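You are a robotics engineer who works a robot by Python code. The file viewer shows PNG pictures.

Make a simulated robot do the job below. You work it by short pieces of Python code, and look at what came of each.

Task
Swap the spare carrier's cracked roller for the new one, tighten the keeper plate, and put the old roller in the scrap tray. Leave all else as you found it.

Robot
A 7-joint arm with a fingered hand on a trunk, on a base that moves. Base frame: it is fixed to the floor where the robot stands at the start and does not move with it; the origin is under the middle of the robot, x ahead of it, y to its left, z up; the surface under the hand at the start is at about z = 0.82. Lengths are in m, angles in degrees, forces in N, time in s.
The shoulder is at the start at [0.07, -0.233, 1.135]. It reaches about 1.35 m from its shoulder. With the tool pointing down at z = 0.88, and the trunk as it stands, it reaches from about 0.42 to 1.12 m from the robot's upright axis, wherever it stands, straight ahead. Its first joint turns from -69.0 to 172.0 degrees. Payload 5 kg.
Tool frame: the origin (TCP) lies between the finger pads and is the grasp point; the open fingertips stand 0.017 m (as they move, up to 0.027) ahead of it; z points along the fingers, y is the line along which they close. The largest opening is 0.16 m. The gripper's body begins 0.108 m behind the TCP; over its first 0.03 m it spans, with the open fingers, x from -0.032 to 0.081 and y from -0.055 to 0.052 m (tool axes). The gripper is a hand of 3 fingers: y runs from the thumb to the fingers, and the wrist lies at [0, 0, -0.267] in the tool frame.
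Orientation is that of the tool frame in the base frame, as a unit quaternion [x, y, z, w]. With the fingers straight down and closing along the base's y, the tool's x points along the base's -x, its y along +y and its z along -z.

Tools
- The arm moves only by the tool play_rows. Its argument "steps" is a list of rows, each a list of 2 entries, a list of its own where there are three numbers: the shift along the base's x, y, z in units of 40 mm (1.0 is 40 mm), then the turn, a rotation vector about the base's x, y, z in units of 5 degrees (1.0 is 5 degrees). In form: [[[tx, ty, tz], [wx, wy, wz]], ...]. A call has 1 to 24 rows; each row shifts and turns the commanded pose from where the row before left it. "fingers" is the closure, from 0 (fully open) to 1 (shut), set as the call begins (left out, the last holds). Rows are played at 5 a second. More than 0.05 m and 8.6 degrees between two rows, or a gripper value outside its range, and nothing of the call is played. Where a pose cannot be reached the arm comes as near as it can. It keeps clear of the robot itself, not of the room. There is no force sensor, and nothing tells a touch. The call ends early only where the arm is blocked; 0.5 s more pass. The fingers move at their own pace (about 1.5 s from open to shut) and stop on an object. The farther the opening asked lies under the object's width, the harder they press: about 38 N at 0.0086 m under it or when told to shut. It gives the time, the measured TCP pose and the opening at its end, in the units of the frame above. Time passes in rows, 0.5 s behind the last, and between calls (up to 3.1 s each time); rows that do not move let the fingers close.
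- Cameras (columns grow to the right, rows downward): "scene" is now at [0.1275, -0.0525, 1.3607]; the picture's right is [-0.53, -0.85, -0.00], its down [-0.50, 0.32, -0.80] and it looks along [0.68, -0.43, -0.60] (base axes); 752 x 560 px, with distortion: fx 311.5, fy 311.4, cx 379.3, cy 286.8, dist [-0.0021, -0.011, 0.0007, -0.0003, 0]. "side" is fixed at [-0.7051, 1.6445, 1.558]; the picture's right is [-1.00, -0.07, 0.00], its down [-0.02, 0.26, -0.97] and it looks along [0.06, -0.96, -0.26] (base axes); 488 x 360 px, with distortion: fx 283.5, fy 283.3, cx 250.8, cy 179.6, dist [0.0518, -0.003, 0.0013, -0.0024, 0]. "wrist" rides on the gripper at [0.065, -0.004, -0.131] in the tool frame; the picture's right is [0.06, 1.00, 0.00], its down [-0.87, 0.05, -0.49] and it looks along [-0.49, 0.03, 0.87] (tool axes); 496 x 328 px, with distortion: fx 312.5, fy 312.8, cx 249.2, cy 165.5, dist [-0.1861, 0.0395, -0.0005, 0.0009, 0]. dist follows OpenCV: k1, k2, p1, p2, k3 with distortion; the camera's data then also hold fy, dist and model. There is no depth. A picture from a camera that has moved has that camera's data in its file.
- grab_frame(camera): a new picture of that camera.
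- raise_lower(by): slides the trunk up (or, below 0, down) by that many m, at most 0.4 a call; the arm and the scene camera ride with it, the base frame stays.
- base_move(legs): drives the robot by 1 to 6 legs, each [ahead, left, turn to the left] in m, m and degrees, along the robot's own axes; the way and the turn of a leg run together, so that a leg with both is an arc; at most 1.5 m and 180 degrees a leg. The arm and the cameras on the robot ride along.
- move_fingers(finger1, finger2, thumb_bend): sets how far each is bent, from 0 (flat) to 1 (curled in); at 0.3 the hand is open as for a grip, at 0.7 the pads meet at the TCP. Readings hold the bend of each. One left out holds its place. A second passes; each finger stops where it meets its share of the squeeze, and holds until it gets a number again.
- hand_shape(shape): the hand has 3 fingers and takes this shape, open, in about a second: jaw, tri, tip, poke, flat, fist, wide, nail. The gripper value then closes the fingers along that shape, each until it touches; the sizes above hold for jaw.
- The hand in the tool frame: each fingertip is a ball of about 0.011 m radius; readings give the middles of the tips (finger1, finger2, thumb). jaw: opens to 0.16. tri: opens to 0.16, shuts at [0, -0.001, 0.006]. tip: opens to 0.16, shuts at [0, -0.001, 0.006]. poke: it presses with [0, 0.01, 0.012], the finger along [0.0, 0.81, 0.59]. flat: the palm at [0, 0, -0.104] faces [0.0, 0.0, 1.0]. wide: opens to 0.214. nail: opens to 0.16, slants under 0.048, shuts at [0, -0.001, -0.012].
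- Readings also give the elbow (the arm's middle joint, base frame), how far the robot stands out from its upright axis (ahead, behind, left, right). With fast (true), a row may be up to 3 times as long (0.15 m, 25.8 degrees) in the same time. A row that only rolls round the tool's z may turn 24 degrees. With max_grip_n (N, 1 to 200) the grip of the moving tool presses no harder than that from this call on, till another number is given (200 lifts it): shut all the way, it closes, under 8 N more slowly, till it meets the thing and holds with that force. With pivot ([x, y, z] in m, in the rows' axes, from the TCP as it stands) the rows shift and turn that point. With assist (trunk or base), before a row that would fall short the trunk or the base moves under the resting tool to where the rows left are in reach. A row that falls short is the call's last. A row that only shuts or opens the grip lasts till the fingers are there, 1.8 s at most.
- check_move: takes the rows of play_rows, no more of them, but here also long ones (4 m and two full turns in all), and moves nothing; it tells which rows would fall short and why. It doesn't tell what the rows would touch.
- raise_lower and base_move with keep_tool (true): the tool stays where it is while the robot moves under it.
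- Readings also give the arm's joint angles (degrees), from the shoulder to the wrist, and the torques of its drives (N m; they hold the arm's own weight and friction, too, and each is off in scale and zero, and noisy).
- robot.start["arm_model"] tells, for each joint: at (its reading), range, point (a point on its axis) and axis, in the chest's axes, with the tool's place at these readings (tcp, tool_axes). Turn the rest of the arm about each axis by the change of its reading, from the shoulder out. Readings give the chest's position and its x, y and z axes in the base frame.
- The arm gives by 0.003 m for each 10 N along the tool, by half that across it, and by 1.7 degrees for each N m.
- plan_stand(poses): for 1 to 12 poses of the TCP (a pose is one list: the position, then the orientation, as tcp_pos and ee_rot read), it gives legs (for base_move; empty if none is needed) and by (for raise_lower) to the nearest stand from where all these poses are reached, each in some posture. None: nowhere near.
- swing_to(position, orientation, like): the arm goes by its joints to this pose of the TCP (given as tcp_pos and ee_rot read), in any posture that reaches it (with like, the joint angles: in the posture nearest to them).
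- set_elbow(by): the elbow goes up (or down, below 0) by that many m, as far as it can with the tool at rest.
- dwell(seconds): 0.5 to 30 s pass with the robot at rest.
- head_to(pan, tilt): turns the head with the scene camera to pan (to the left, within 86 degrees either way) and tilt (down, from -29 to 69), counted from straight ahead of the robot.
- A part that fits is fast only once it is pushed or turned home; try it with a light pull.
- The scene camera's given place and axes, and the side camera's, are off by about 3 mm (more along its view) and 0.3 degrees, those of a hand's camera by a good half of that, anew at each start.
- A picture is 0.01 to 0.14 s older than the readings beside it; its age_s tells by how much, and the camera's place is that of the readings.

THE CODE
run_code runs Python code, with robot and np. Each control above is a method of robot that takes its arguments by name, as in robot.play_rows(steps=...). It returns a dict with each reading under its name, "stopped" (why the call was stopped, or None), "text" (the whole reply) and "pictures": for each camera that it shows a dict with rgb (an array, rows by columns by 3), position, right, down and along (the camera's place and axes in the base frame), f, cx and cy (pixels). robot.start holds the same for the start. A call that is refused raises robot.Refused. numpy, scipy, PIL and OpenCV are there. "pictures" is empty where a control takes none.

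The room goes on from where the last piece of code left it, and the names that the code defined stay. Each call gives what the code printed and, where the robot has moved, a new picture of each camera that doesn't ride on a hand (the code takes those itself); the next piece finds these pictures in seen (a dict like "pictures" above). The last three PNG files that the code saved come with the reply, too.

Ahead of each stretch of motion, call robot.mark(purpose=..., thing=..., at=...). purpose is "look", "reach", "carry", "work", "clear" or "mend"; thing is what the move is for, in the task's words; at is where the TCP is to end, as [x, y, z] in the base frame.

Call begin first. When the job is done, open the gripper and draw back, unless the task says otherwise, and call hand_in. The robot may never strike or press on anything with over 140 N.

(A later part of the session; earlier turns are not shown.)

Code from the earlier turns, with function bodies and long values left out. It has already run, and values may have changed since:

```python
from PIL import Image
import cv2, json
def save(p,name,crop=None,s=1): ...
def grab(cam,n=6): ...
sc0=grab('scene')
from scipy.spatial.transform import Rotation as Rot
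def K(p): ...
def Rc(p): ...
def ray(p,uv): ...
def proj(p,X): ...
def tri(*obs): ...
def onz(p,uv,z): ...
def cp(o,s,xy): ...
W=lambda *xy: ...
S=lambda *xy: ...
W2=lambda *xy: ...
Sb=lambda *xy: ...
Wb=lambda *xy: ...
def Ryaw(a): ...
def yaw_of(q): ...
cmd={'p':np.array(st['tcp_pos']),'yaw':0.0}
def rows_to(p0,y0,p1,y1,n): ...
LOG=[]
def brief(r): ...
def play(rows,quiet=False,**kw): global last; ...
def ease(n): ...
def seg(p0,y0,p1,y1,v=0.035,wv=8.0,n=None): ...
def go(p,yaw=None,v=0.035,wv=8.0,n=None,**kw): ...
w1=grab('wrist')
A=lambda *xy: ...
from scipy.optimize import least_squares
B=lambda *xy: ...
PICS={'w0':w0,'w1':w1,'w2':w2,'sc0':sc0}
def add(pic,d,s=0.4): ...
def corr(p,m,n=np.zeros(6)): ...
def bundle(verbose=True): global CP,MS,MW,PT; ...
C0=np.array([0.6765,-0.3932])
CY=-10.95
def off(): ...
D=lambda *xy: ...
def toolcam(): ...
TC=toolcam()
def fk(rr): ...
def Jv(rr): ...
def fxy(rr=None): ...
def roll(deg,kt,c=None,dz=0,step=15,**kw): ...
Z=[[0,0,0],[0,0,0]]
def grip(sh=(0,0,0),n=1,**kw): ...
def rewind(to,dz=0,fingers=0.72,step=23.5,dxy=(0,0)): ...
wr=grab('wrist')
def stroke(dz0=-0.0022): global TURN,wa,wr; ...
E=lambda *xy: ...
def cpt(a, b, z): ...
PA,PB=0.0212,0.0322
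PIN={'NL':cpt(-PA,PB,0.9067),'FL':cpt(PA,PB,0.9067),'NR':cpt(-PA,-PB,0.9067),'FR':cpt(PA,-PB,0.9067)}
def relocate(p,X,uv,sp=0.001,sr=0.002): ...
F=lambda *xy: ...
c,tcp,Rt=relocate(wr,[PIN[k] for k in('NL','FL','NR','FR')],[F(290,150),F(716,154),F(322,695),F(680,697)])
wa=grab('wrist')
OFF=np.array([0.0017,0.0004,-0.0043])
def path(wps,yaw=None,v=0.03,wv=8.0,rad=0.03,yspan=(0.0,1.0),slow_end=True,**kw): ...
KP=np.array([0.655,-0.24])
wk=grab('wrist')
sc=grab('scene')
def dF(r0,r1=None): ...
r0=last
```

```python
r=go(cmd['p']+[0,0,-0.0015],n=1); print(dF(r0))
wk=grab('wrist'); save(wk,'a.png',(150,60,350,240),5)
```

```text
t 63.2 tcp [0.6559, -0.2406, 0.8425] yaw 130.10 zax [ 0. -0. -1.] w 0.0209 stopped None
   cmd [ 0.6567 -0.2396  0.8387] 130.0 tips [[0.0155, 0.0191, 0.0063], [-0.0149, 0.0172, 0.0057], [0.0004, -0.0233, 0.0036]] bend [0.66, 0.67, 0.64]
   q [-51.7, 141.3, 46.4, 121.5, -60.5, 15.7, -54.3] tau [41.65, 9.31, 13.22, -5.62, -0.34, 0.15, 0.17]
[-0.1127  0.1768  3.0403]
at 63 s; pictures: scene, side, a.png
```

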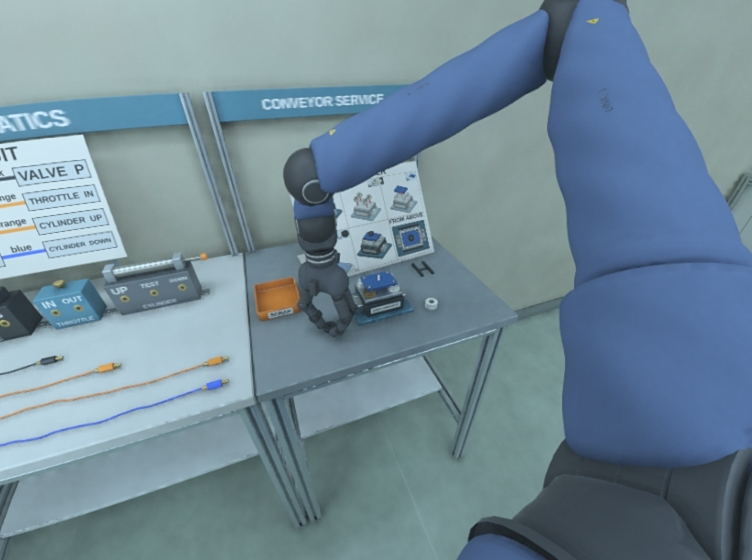

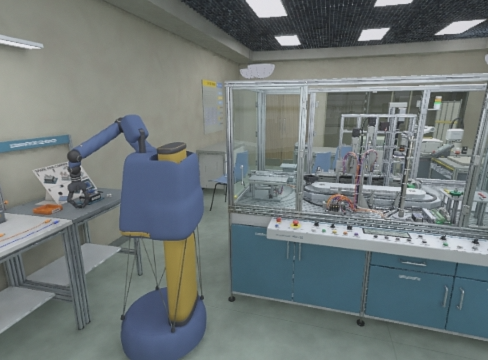

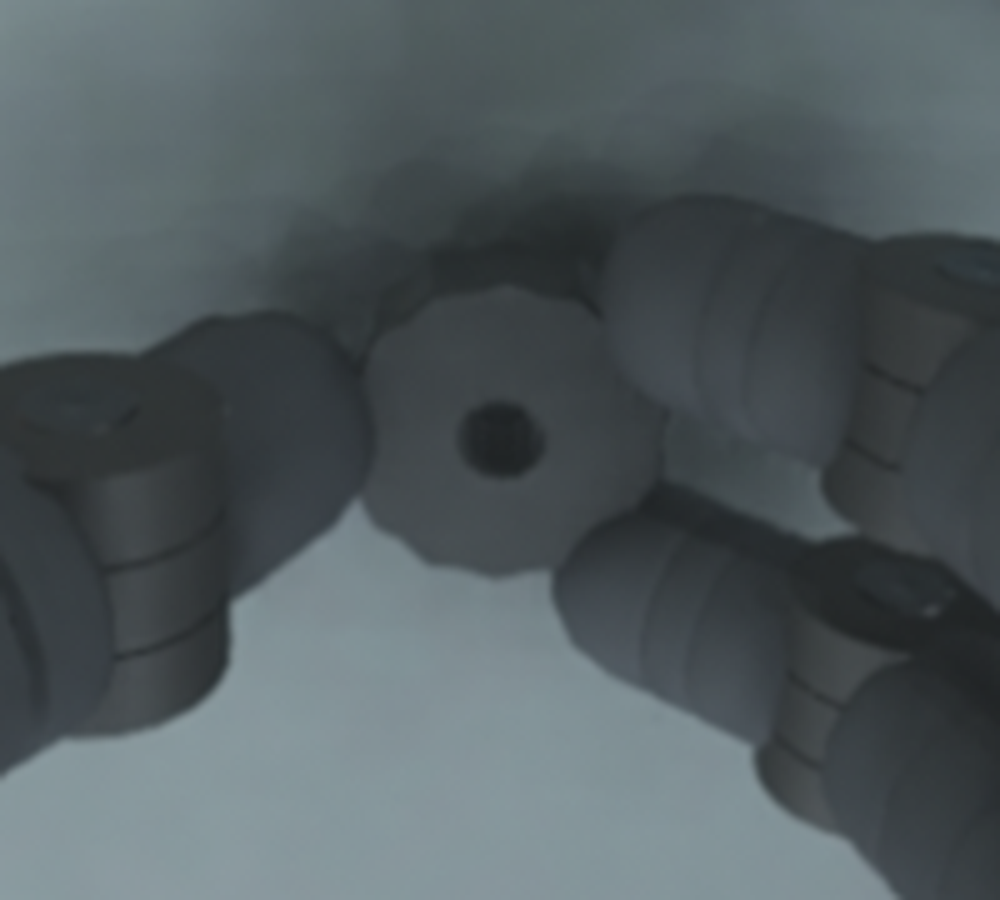

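```python
robot.mark(purpose='clear',thing='keeper plate knob',at=[0.656,-0.24,0.88])
r=play([Z],fingers=0.55)
wk2=grab('wrist'); save(wk2,'b.png',(150,60,350,240),4)
KNOBREL=dict(last); KNOBCMD=cmd['p'].copy()
robot.mark(purpose='reach',thing='keeper plate',at=[0.6765,-0.3932,0.908])
r=path([[0.656,-0.24,0.955],[C0[0],C0[1],0.955],[C0[0],C0[1],0.928]],yaw=CY+90,rad=0.045,yspan=(0.15,0.9))
w7=grab('wrist'); save(w7,'a.png',(130,20,370,230),5)
```

```text
t 64.5 tcp [0.6542, -0.2405, 0.8426] yaw 130.10 zax [ 0. -0. -1.] w 0.0715 stopped None
   cmd [ 0.6567 -0.2396  0.8387] 130.0 tips [[0.0155, 0.0457, 0.0063], [-0.0149, 0.0465, 0.0056], [-0.0004, -0.0486, 0.0043]] bend [0.52, 0.52, 0.52]
   q [-51.8, 141.3, 46.3, 121.6, -60.4, 15.7, -54.3] tau [42.52, 9.53, 14.65, -5.8, -0.17, 0.19, 0.18]
t 67.2 tcp [0.6764, -0.3926, 0.9282] yaw 78.97 zax [-0.0013  0.0015 -1.    ] w 0.0716 stopped None
   cmd [ 0.6782 -0.3928  0.9237] 79.05 tips [[0.0155, 0.0457, 0.0063], [-0.0149, 0.0465, 0.0056], [-0.0004, -0.0486, 0.0043]] bend [0.52, 0.52, 0.52]
   q [-40.6, 130.8, 39.8, 114.7, -69.3, 23.2, -23.1] tau [38.33, 18.95, 15.68, -7.52, -0.1, 0.26, 0.16]
at 67 s; pictures: scene, side, b.png, a.png
```

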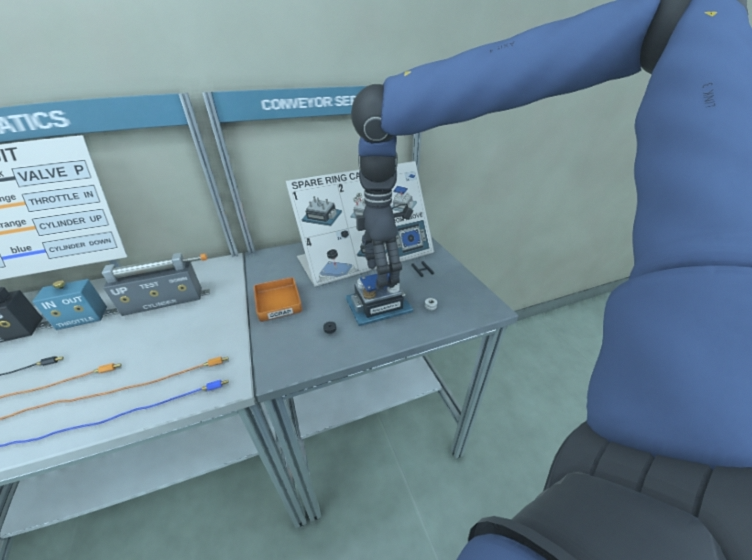

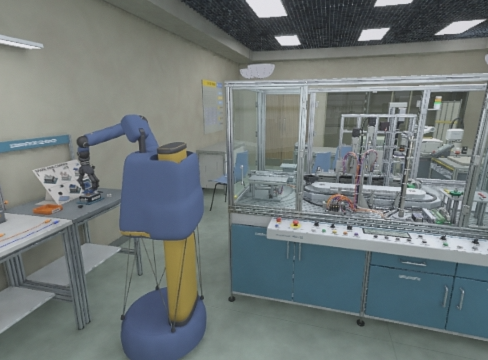

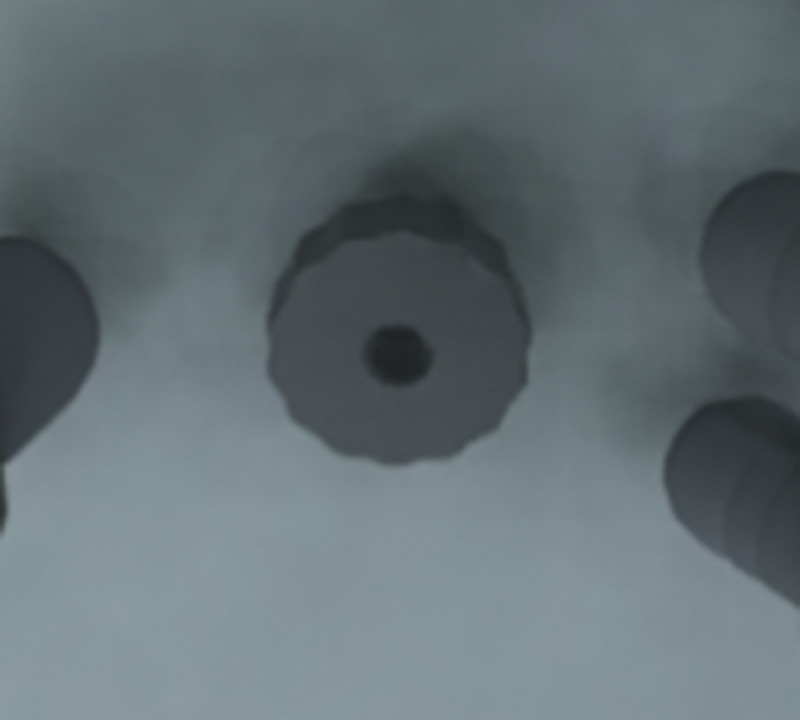

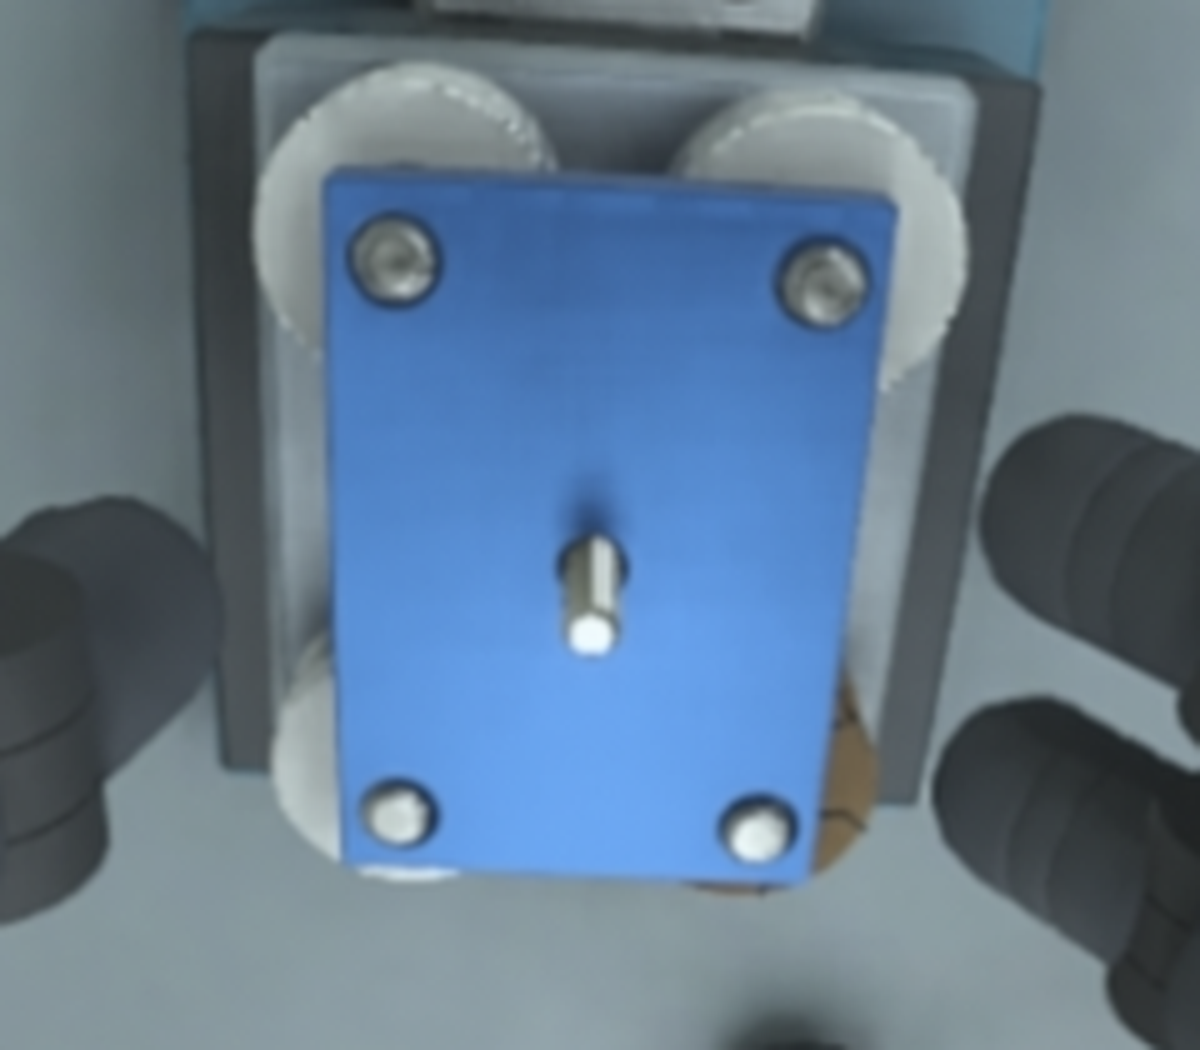

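```python
G=lambda *xy:cp((130,20),5,xy)
PICS['w7']=w7; PICS['wr']=wr
add('w7',{'pinFR':G(394,266),'pinNR':G(822,292),'pinFL':G(396,822),'pinNL':G(757,837),'hFR':G(395,260),'hNR':G(823,283),'hFL':G(399,813),'hNL':G(757,829),
 'plateFR':G(324,182),'plateNR':G(897,209),'plateFL':G(341,866),'plateNL':G(808,884)})
add('wr',{'pinNL':F(290,150),'pinFL':F(716,154),'pinNR':F(322,695),'pinFR':F(680,697),'newtop':F(205,928)})
bundle(); TC=toolcam()
c7=CP['w7']
for z in (0.918,0.919,0.920,0.921): print(z,onz(c7,G(591,634),z))
print('centre hole',onz(c7,G(593,568),0.9035))
def circ(c,r,n=60): t=np.linspace(0,2*np.pi,n); return np.array(c)+np.c_[r*np.cos(t),r*np.sin(t),0*t]
def overlay(p,cam,curves,name,crop,s):
    im=np.array(Image.fromarray(p['rgb']).crop(crop).resize((int((crop[2]-crop[0])*s),int((crop[3]-crop[1])*s)),Image.LANCZOS))
    for X,col in curves:
        uv=(proj(cam,X)+.5-crop[:2])*s
        cv2.polylines(im,[(uv*16).astype(np.int32)],False,col,1,cv2.LINE_AA,4)
    Image.fromarray(im).save(name)
def rect(a,b,z): return np.array([cpt(-a,b,z),cpt(a,b,z),cpt(a,-b,z),cpt(-a,-b,z),cpt(-a,b,z)])
cur=[(circ(np.r_[PT['pin'+k][:2],0.894],0.016),(255,0,0)) for k in PIN]+[(rect(0.028,0.04,0.8995),(255,255,0))]
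overlay(w7,c7,cur,'a.png',(170,20,340,110),7)
overlay(w1,CP['w1'],cur,'b.png',(175,35,325,165),7)
overlay(sc0,CP['sc0'],cur,'c.png',(350,265,410,305),18)
```

```text
rms 0.5404409650169156 MW [ 0.0002 -0.0021 -0.001  -0.0035  0.0025  0.0003] MS [ 0.0002 -0.0002 -0.0008 -0.0002  0.0009  0.001 ]
[[ 0.      0.0001 -0.      0.0007 -0.0001 -0.0001]
 [ 0.0003  0.0002 -0.0001  0.0002 -0.0012  0.0025]
 [-0.0001 -0.0002 -0.0002 -0.0001  0.0001  0.0003]
 [-0.      0.      0.      0.     -0.     -0.0001]
 [-0.     -0.0004  0.0005 -0.0001  0.0002 -0.0016]
 [-0.0002  0.0004 -0.0001  0.0004  0.0007 -0.0008]]
baseFL [ 0.7474 -0.33    0.8322]
baseNL [ 0.6307 -0.3088  0.8301]
baseNR [ 0.6032 -0.4538  0.8304]
hFL [ 0.7034 -0.3647  0.9025]
hFR [ 0.6914 -0.4285  0.9028]
hNL [ 0.6616 -0.3567  0.9023]
hNR [ 0.6495 -0.4205  0.9024]
knob [ 0.6764 -0.3927  0.9217]
newtop [ 0.5976 -0.5101  0.834 ]
pinFL [ 0.7032 -0.3653  0.9056]
pinFR [ 0.6915 -0.4285  0.9053]
pinNL [ 0.6617 -0.3574  0.9054]
pinNR [ 0.65   -0.4205  0.9053]
plateFL [ 0.7116 -0.3583  0.9027]
plateFR [ 0.6968 -0.4371  0.9024]
plateNL [ 0.6562 -0.3479  0.9024]
plateNR [ 0.6417 -0.4269  0.9018]
0.918 [ 0.6767 -0.3925  0.918 ]
0.919 [ 0.6766 -0.3929  0.919 ]
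0.92 [ 0.6766 -0.3934  0.92  ]
0.921 [ 0.6765 -0.3939  0.921 ]
centre hole [ 0.6764 -0.3932  0.9035]
at 67 s; pictures: a.png, b.png, c.png
```

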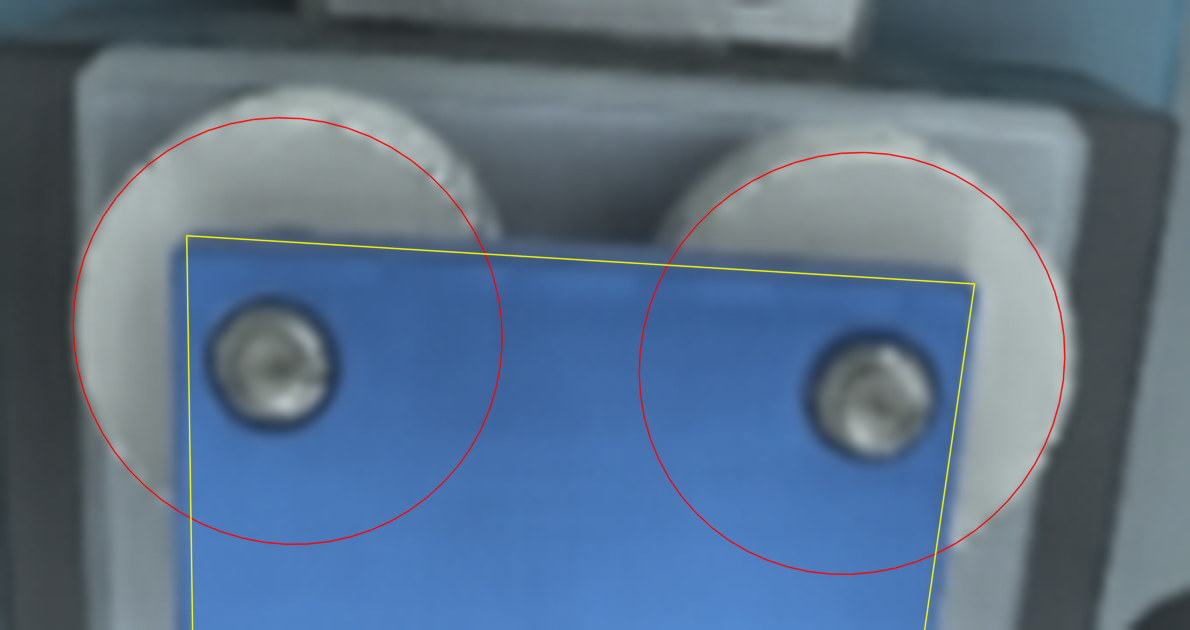

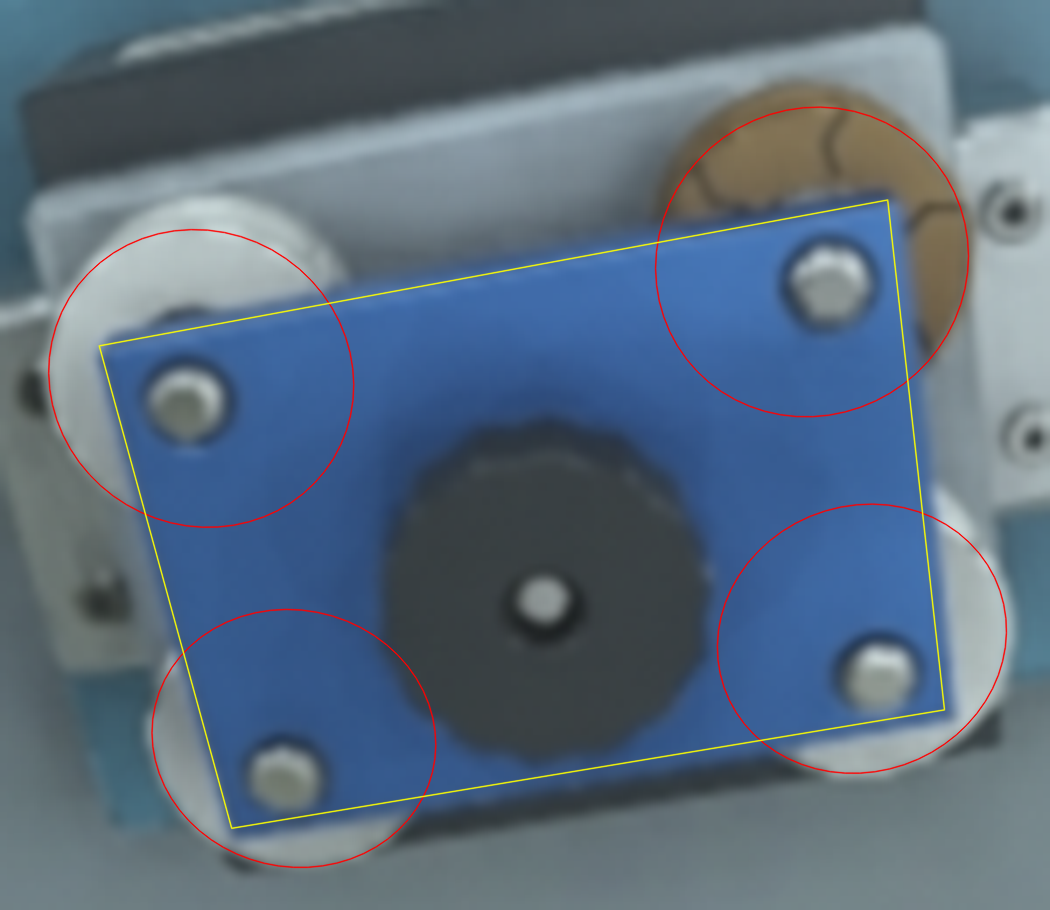

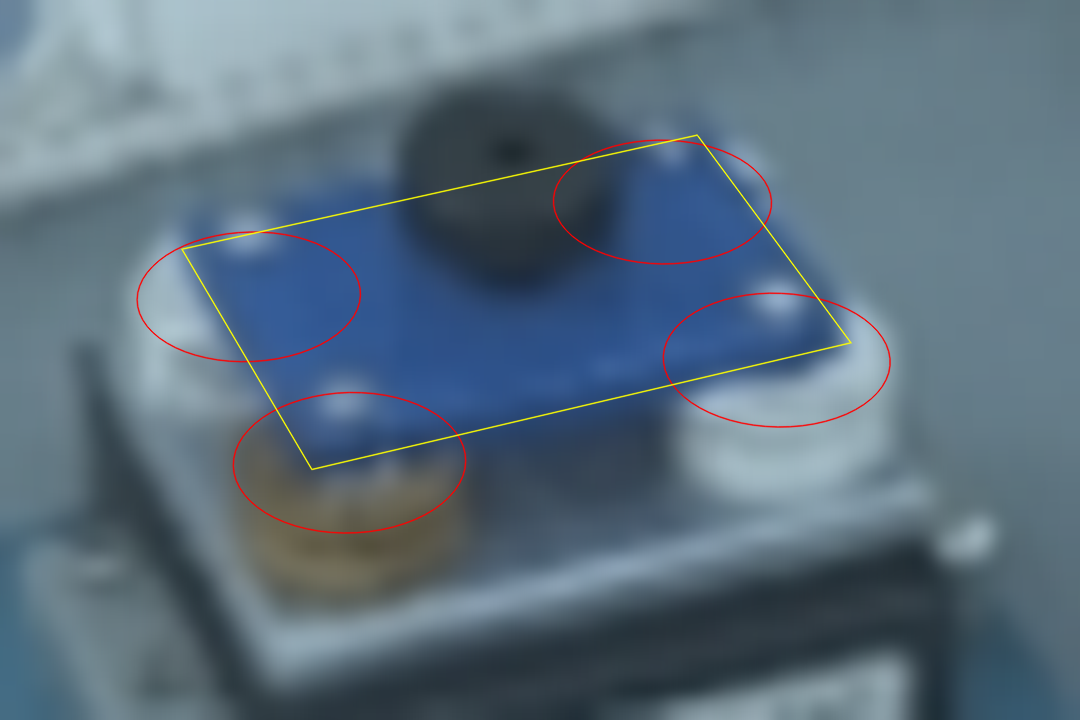

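```python
C0=np.array([0.6765,-0.3928]); CY=-10.7; PA,PB=0.0212,0.0322
PIN={'NL':cpt(-PA,PB,0.9054),'FL':cpt(PA,PB,0.9054),'NR':cpt(-PA,-PB,0.9054),'FR':cpt(PA,-PB,0.9054)}
def tcp_from(c):
    Rt=Rc(c)@Rc(TC).T; return c['position']-Rt@TC['position'],yaw_of(Rot.from_matrix(Rt).as_quat()),Rt
t,y,Rt=tcp_from(CP['w7']); print(t,y,Rt[:,2])
d=np.r_[C0,0.9075]-t; print(d)
r=go(cmd['p']+d,cmd['yaw']+(CY+90-y),n=4,fingers=0.58)
w8=grab('wrist'); save(w8,'a.png',(130,20,370,230),5); print(dF(LOG[-2]))
```

```text
[ 0.676  -0.3935  0.9264] 79.01563106053915 [-0.0028  0.0024 -1.    ]
[ 0.0005  0.0007 -0.0189]
t 68.5 tcp [0.6774, -0.3923, 0.9083] yaw 79.13 zax [-0.0013  0.0015 -1.    ] w 0.0672 stopped None
   cmd [ 0.6787 -0.3921  0.9048] 79.33 tips [[0.015, 0.044, 0.0068], [-0.0157, 0.0441, 0.0073], [0.0007, -0.045, 0.0053]] bend [0.53, 0.53, 0.53]
   q [-42.0, 130.7, 39.3, 115.0, -67.9, 21.7, -22.6] tau [37.95, 19.07, 15.7, -6.97, -0.15, 0.13, 0.23]
[-0.04    0.0546  0.5573]
at 69 s; pictures: scene, side, a.png
```

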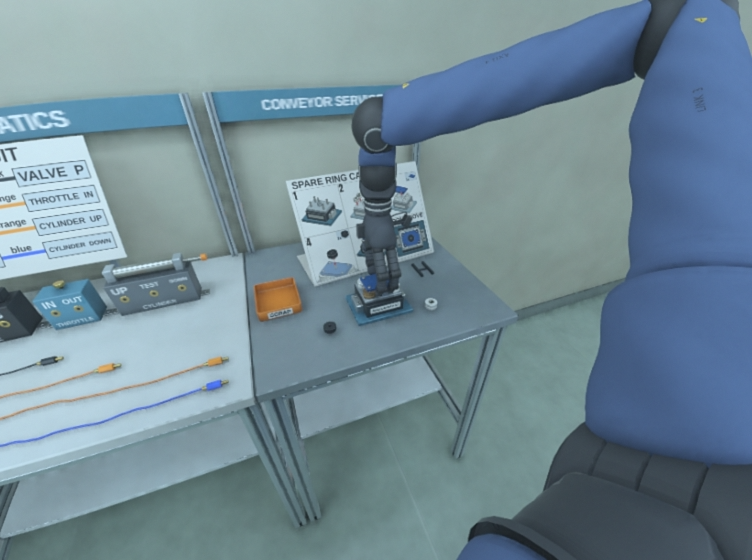

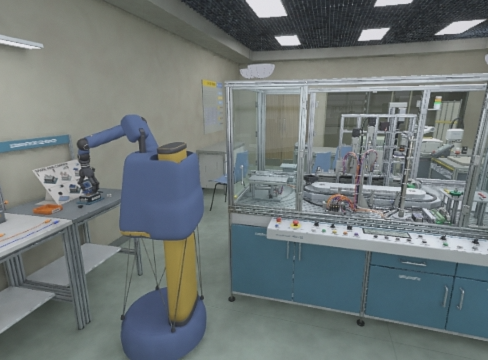

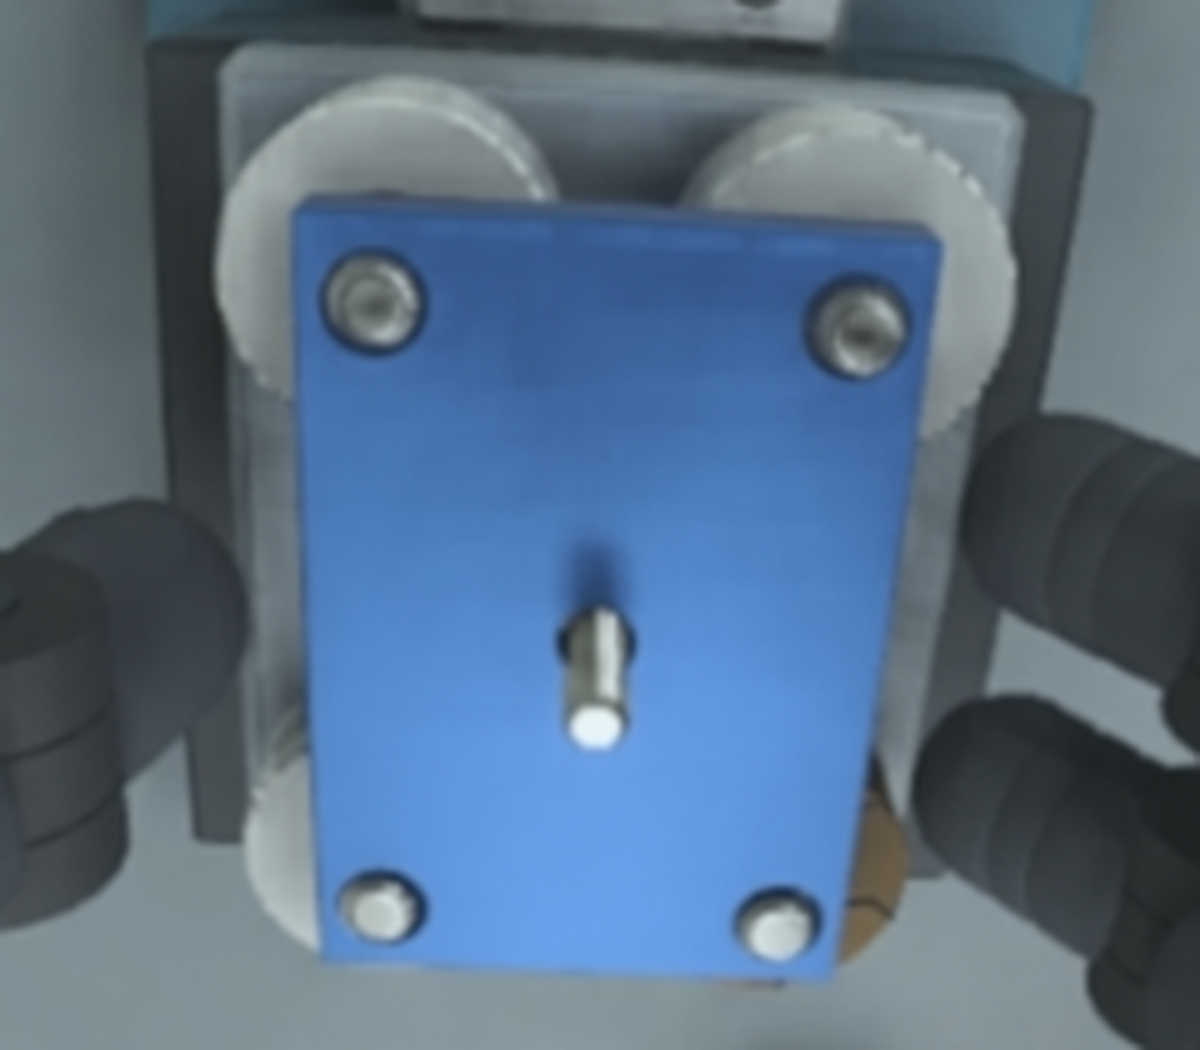

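```python
c8,t8,R8=relocate(w8,[PIN[k] for k in('FR','NR','FL','NL')],[G(374,307),G(858,337),G(379,917),G(778,934)])
def ball(cam,c,r):
    d=np.array(c)-cam['position']; L=np.linalg.norm(d); d/=L; u=np.cross(d,[0,1,0.1]); u/=np.linalg.norm(u); v=np.cross(d,u); t=np.linspace(0,2*np.pi,50)
    return np.array(c)-d*r*r/L+r*np.sqrt(1-(r/L)**2)*(np.outer(np.cos(t),u)+np.outer(np.sin(t),v))
tp=[[0.015,0.044,0.0063],[-0.015,0.044,0.0063],[0,-0.0455,0.005]]
overlay(w8,TC,[(ball(TC,c,r_),(255,0,0)) for c,r_ in zip(tp,(0.011,0.011,0.012))],'a.png',(130,70,370,230),5)
```

```text
shift [ 0.0003  0.0011  0.0004 -0.0007  0.0001 -0.0007] res [-0.3  0.4  0.5 -0.  -0.1 -0.3 -0.1 -0.1] tcp [ 0.6764 -0.393   0.9077] yaw 79.11 z [-0.0018  0.0017 -1.    ]
at 69 s; pictures: a.png
```

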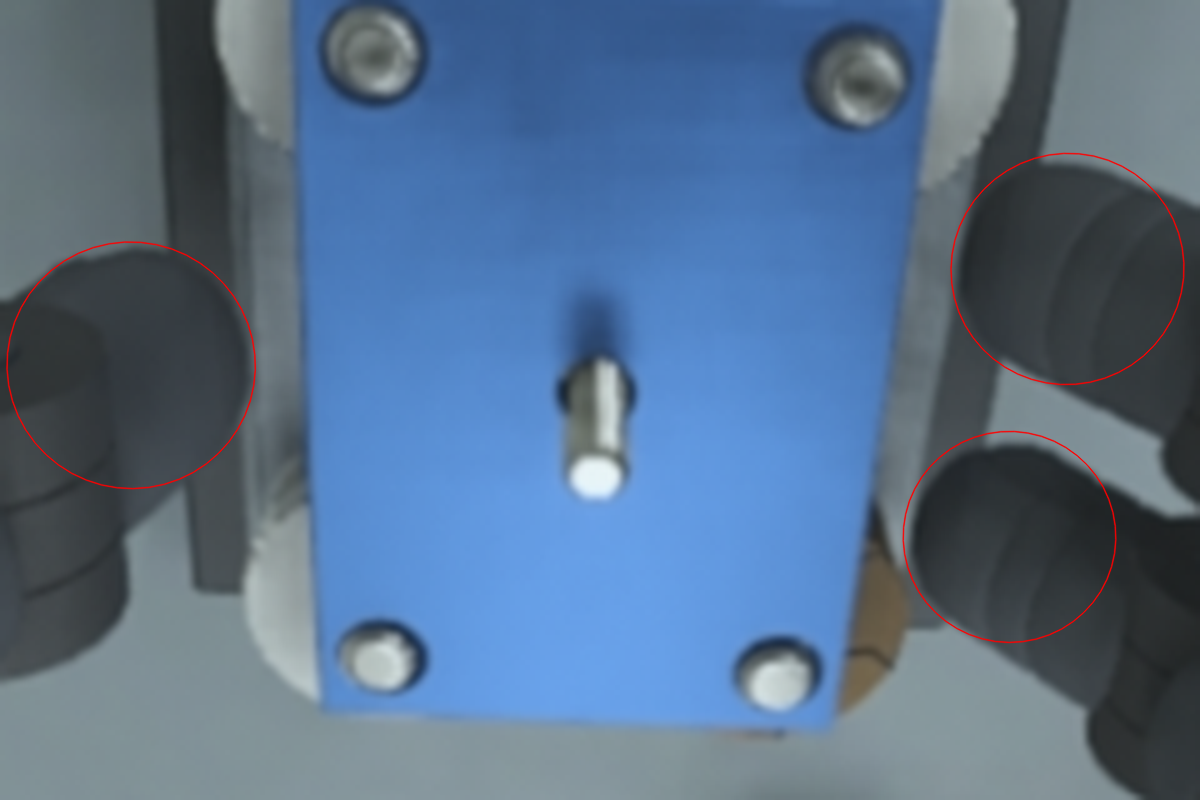

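```python
r0=last
r=grip(sh=(0,0,-0.0007),max_grip_n=16); print(dF(r0))
w9=grab('wrist'); save(w9,'a.png',(130,20,370,230),5)
```

```text
t 69.9 tcp [0.6771, -0.393, 0.9078] yaw 79.13 zax [-0.0013  0.0015 -1.    ] w 0.0514 stopped None
   cmd [ 0.6787 -0.3921  0.9041] 79.33 tips [[0.0149, 0.0368, 0.0055], [-0.0154, 0.0369, 0.0053], [-0.0008, -0.0377, 0.0045]] bend [0.57, 0.57, 0.57]
   q [-42.0, 130.7, 39.3, 115.0, -67.9, 21.7, -22.6] tau [39.05, 18.89, 16.18, -7.14, -0.09, 0.03, 0.22]
[-0.2589  0.0955 -1.4017]
at 70 s; pictures: scene, side, a.png
```

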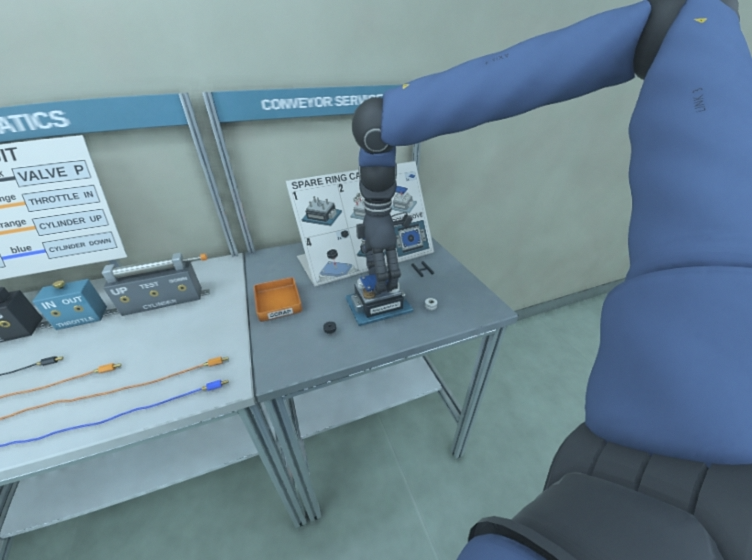

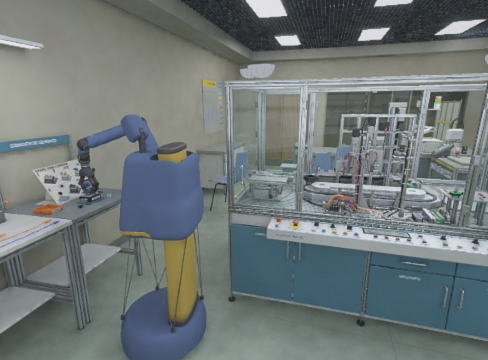

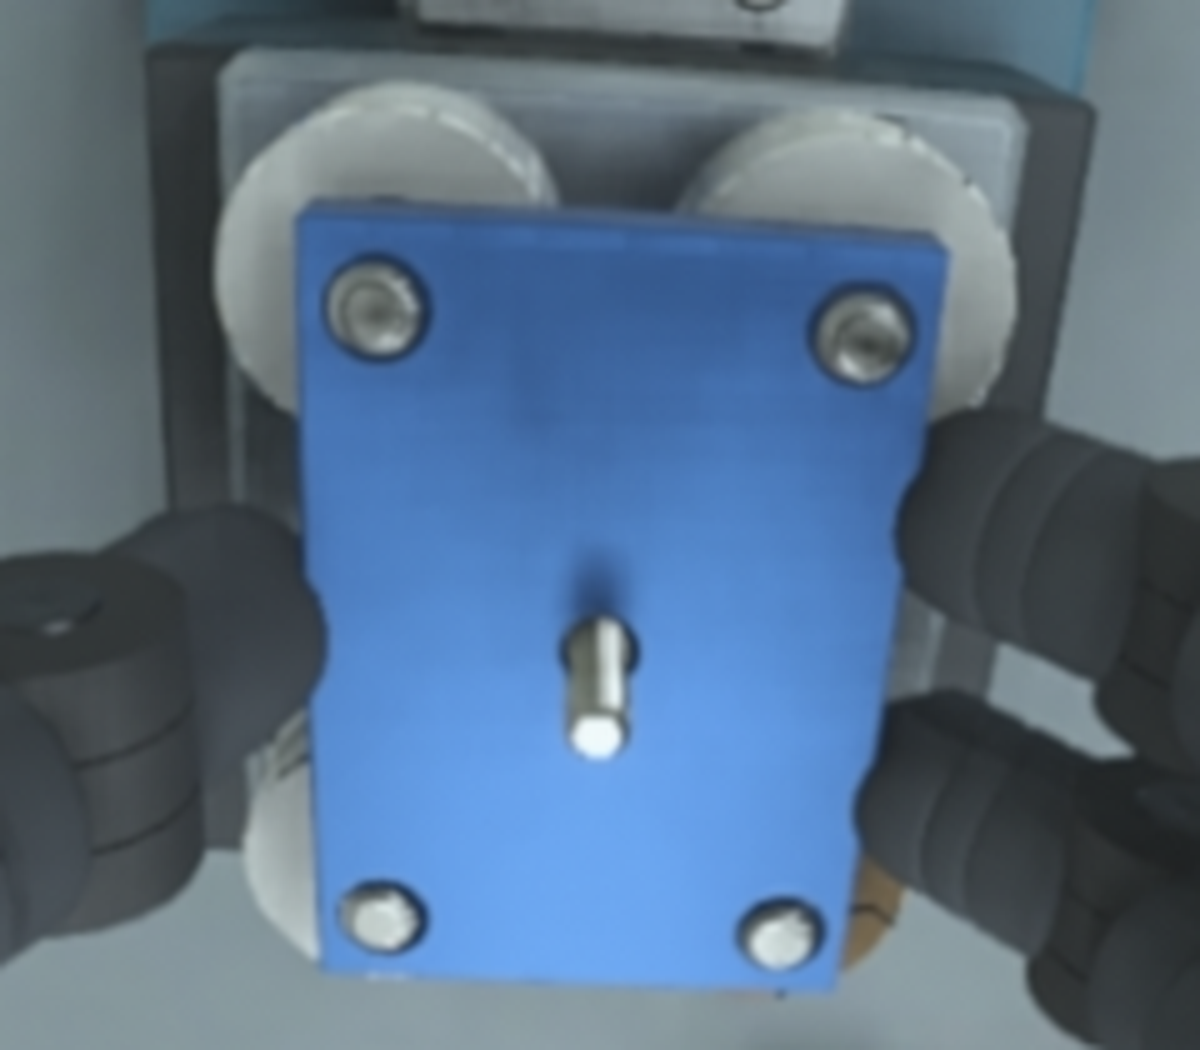

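```python
PLATEGRIP=dict(last); PLATECMD=cmd['p'].copy()
robot.mark(purpose='carry',thing='keeper plate',at=[0.748,-0.599,0.838])
r0=last
r=play([[[0,0,d/0.04],[0,0,0]] for d in (0.002,0.004,0.005,0.006,0.007,0.007,0.005)]); print(dF(r0))
w10=grab('wrist'); save(w10,'a.png',(130,0,370,230),5)
```

```text
t 71.7 tcp [0.6769, -0.3943, 0.9434] yaw 79.13 zax [-0.0013  0.0015 -1.    ] w 0.0518 stopped None
   cmd [ 0.6787 -0.3921  0.9401] 79.33 tips [[0.0149, 0.0368, 0.0055], [-0.0154, 0.0369, 0.0053], [-0.0008, -0.0377, 0.0045]] bend [0.57, 0.57, 0.57]
   q [-39.4, 130.9, 40.1, 114.3, -70.3, 24.5, -23.6] tau [37.81, 20.05, 16.18, -7.9, -0.12, 0.3, 0.25]
[ 0.1934 -0.4665  0.8026]
at 72 s; pictures: scene, side, a.png
```

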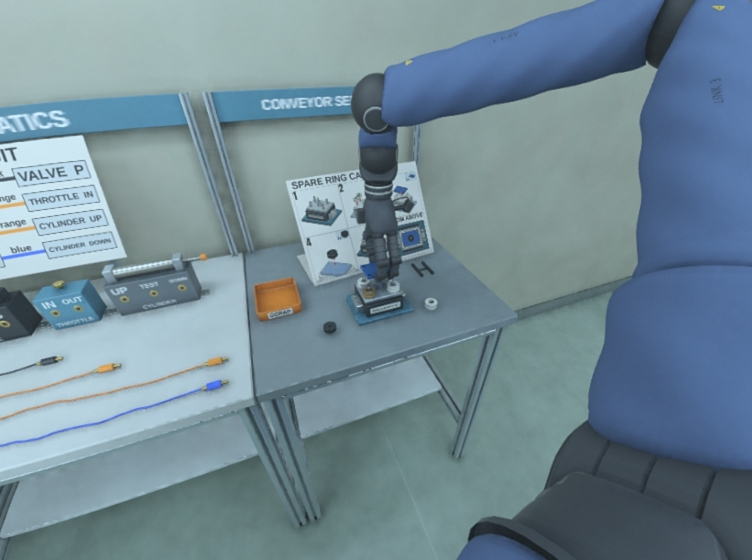

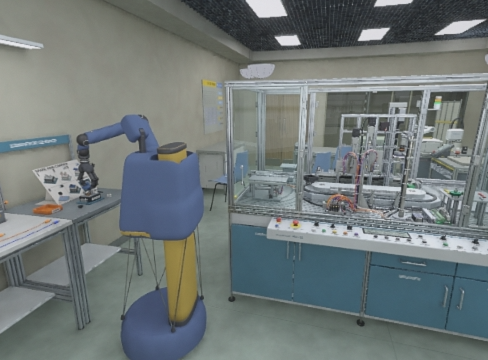

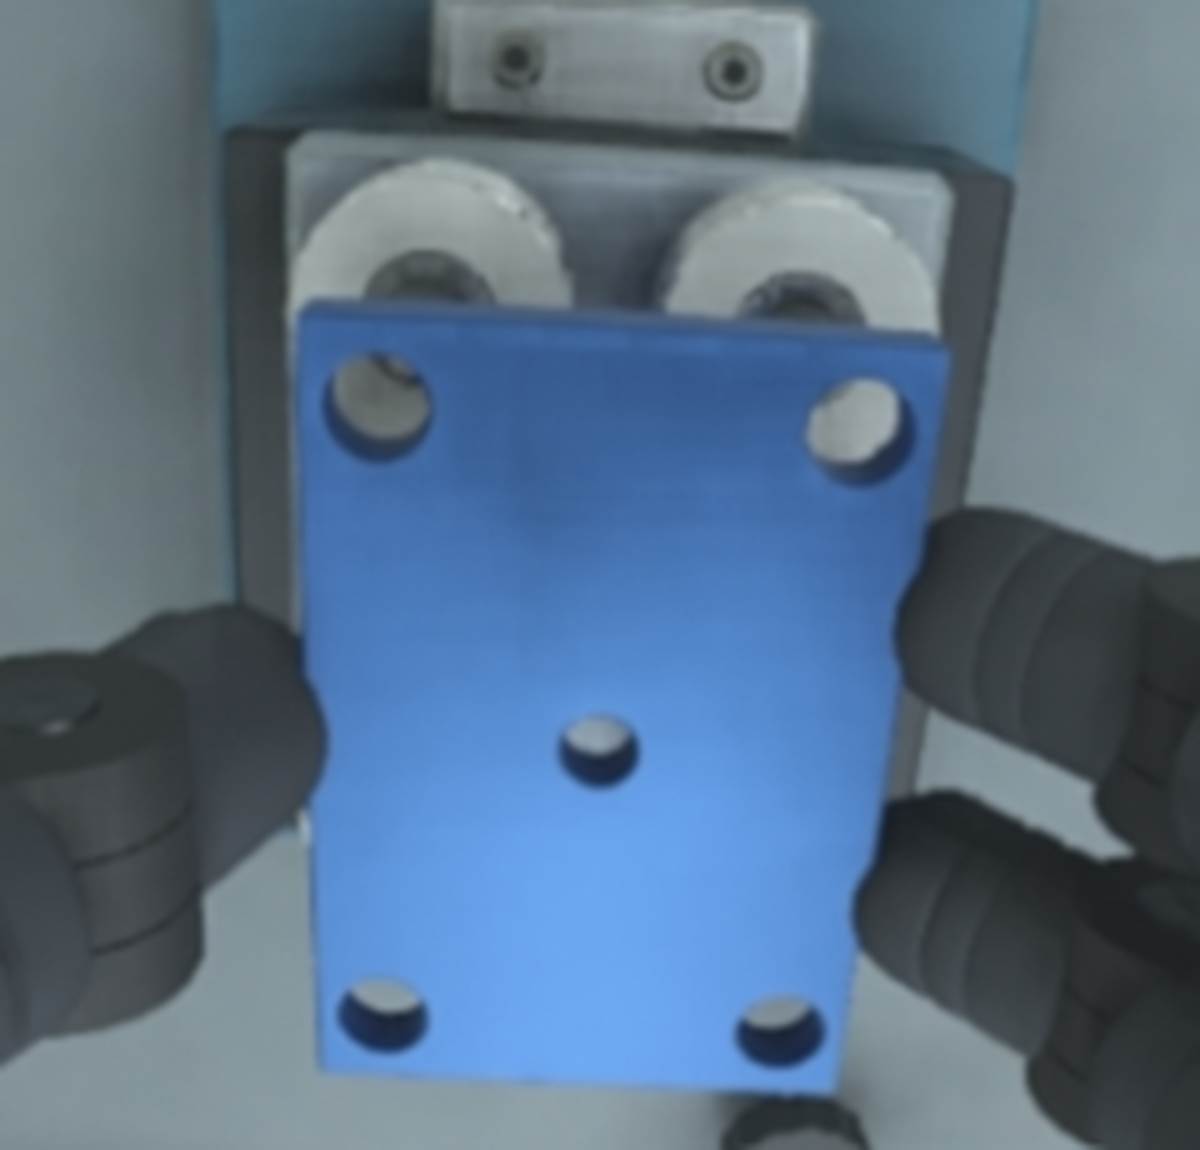

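```python
HC=np.array([0.7485,-0.5994])
OFF=np.array([0.0018,0.0008,-0.0035])
print(robot.check_move(steps=[[list((np.r_[HC,0.945]+OFF-cmd['p'])/0.04),[0,0,-90.6/5]],[[0,0,-0.107/0.04],[0,0,0]]])['text'])
r=path([[HC[0],HC[1],0.945],[HC[0],HC[1],0.852]],yaw=-11.3,rad=0.07,yspan=(0.05,0.85),v=0.028)
w11=grab('wrist'); save(w11,'a.png',None,2.5)
sc=grab('scene'); save(sc,'b.png',(335,225,455,335),9)
```

```text
every row is in reach
fingertips at the last pose, as now bent (base frame): [[0.741, -0.561, 0.832], [0.771, -0.566, 0.832], [0.742, -0.635, 0.834]]
t 75.5 tcp [0.7485, -0.5991, 0.8516] yaw -11.25 zax [-0.0018  0.0022 -1.    ] w 0.0516 stopped None
   cmd [ 0.7503 -0.5986  0.8485] -11.3 tips [[0.0149, 0.0368, 0.0055], [-0.0154, 0.0369, 0.0053], [-0.0008, -0.0377, 0.0045]] bend [0.57, 0.57, 0.57]
   q [-46.3, 125.4, 31.1, 93.4, -67.6, 22.0, 41.8] tau [42.03, 23.35, 16.8, -7.13, -0.09, 0.16, 0.18]
at 76 s; pictures: scene, side, a.png, b.png
```

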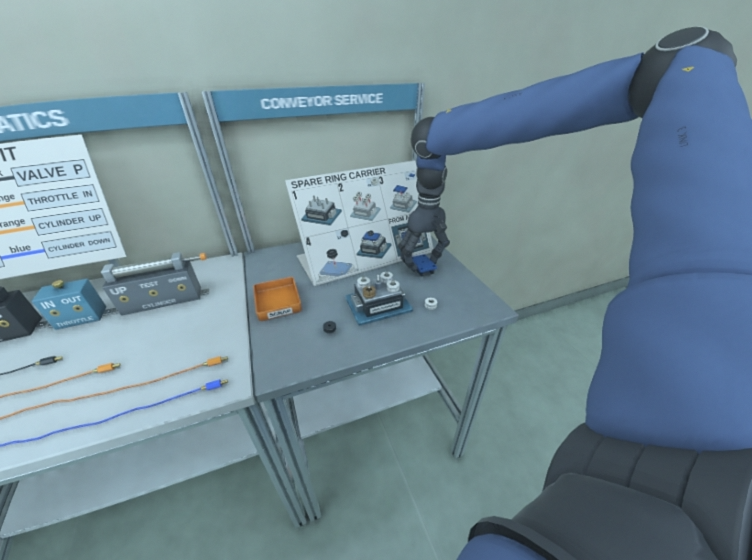

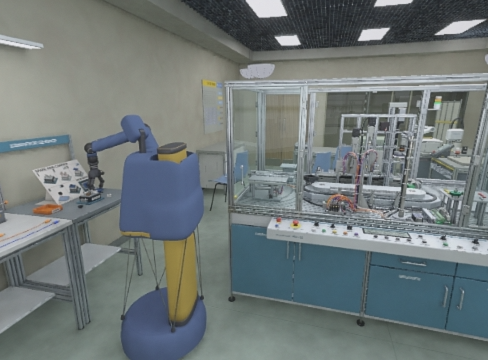

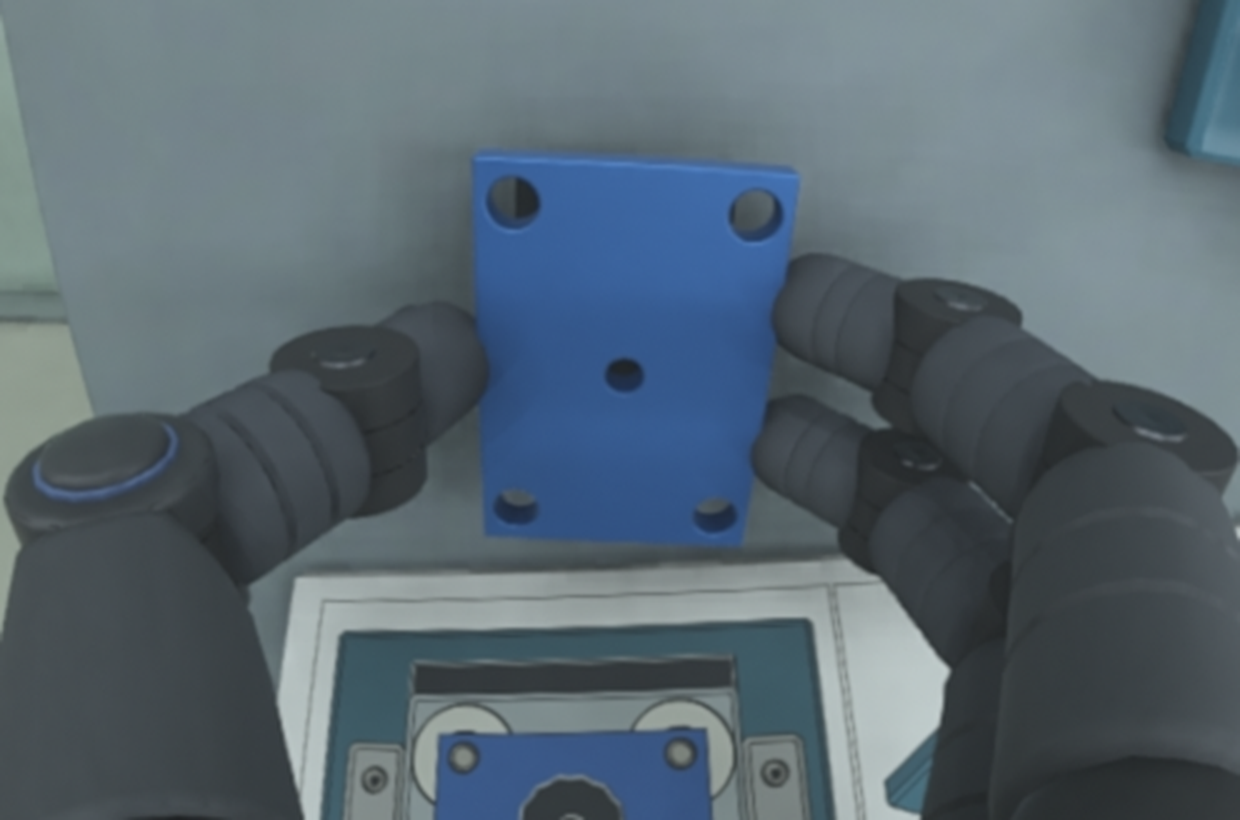

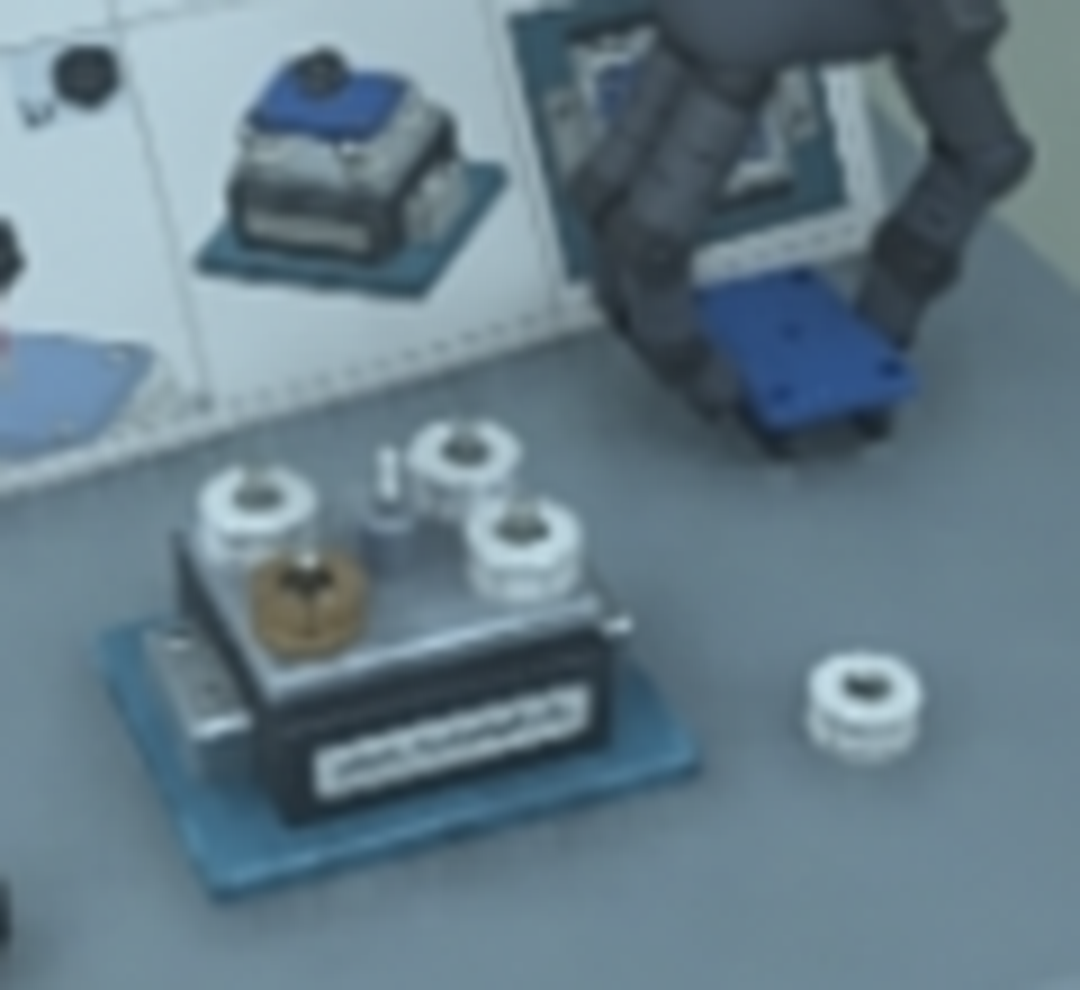

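```python
e=onz(TC,cp((0,0),2.5,(516,200)),0.8516-0.8275); print('rail outer edge in tool',e)
r0=last
r=go(cmd['p']+[0,0,-0.0125],n=4); print(dF(r0))
```

```text
rail outer edge in tool [ 0.0271 -0.0232  0.0241]
t 76.8 tcp [0.7483, -0.5993, 0.8393] yaw -11.25 zax [-0.0018  0.0022 -1.    ] w 0.0516 stopped None
   cmd [ 0.7503 -0.5986  0.836 ] -11.3 tips [[0.0149, 0.0368, 0.0055], [-0.0154, 0.0369, 0.0053], [-0.0008, -0.0377, 0.0045]] bend [0.57, 0.57, 0.57]
   q [-47.2, 125.3, 31.0, 93.4, -66.7, 21.5, 42.1] tau [41.06, 23.24, 16.52, -7.29, -0.09, 0.3, 0.21]
[ 0.0641 -0.2188  1.0823]
at 77 s; pictures: scene, side
```

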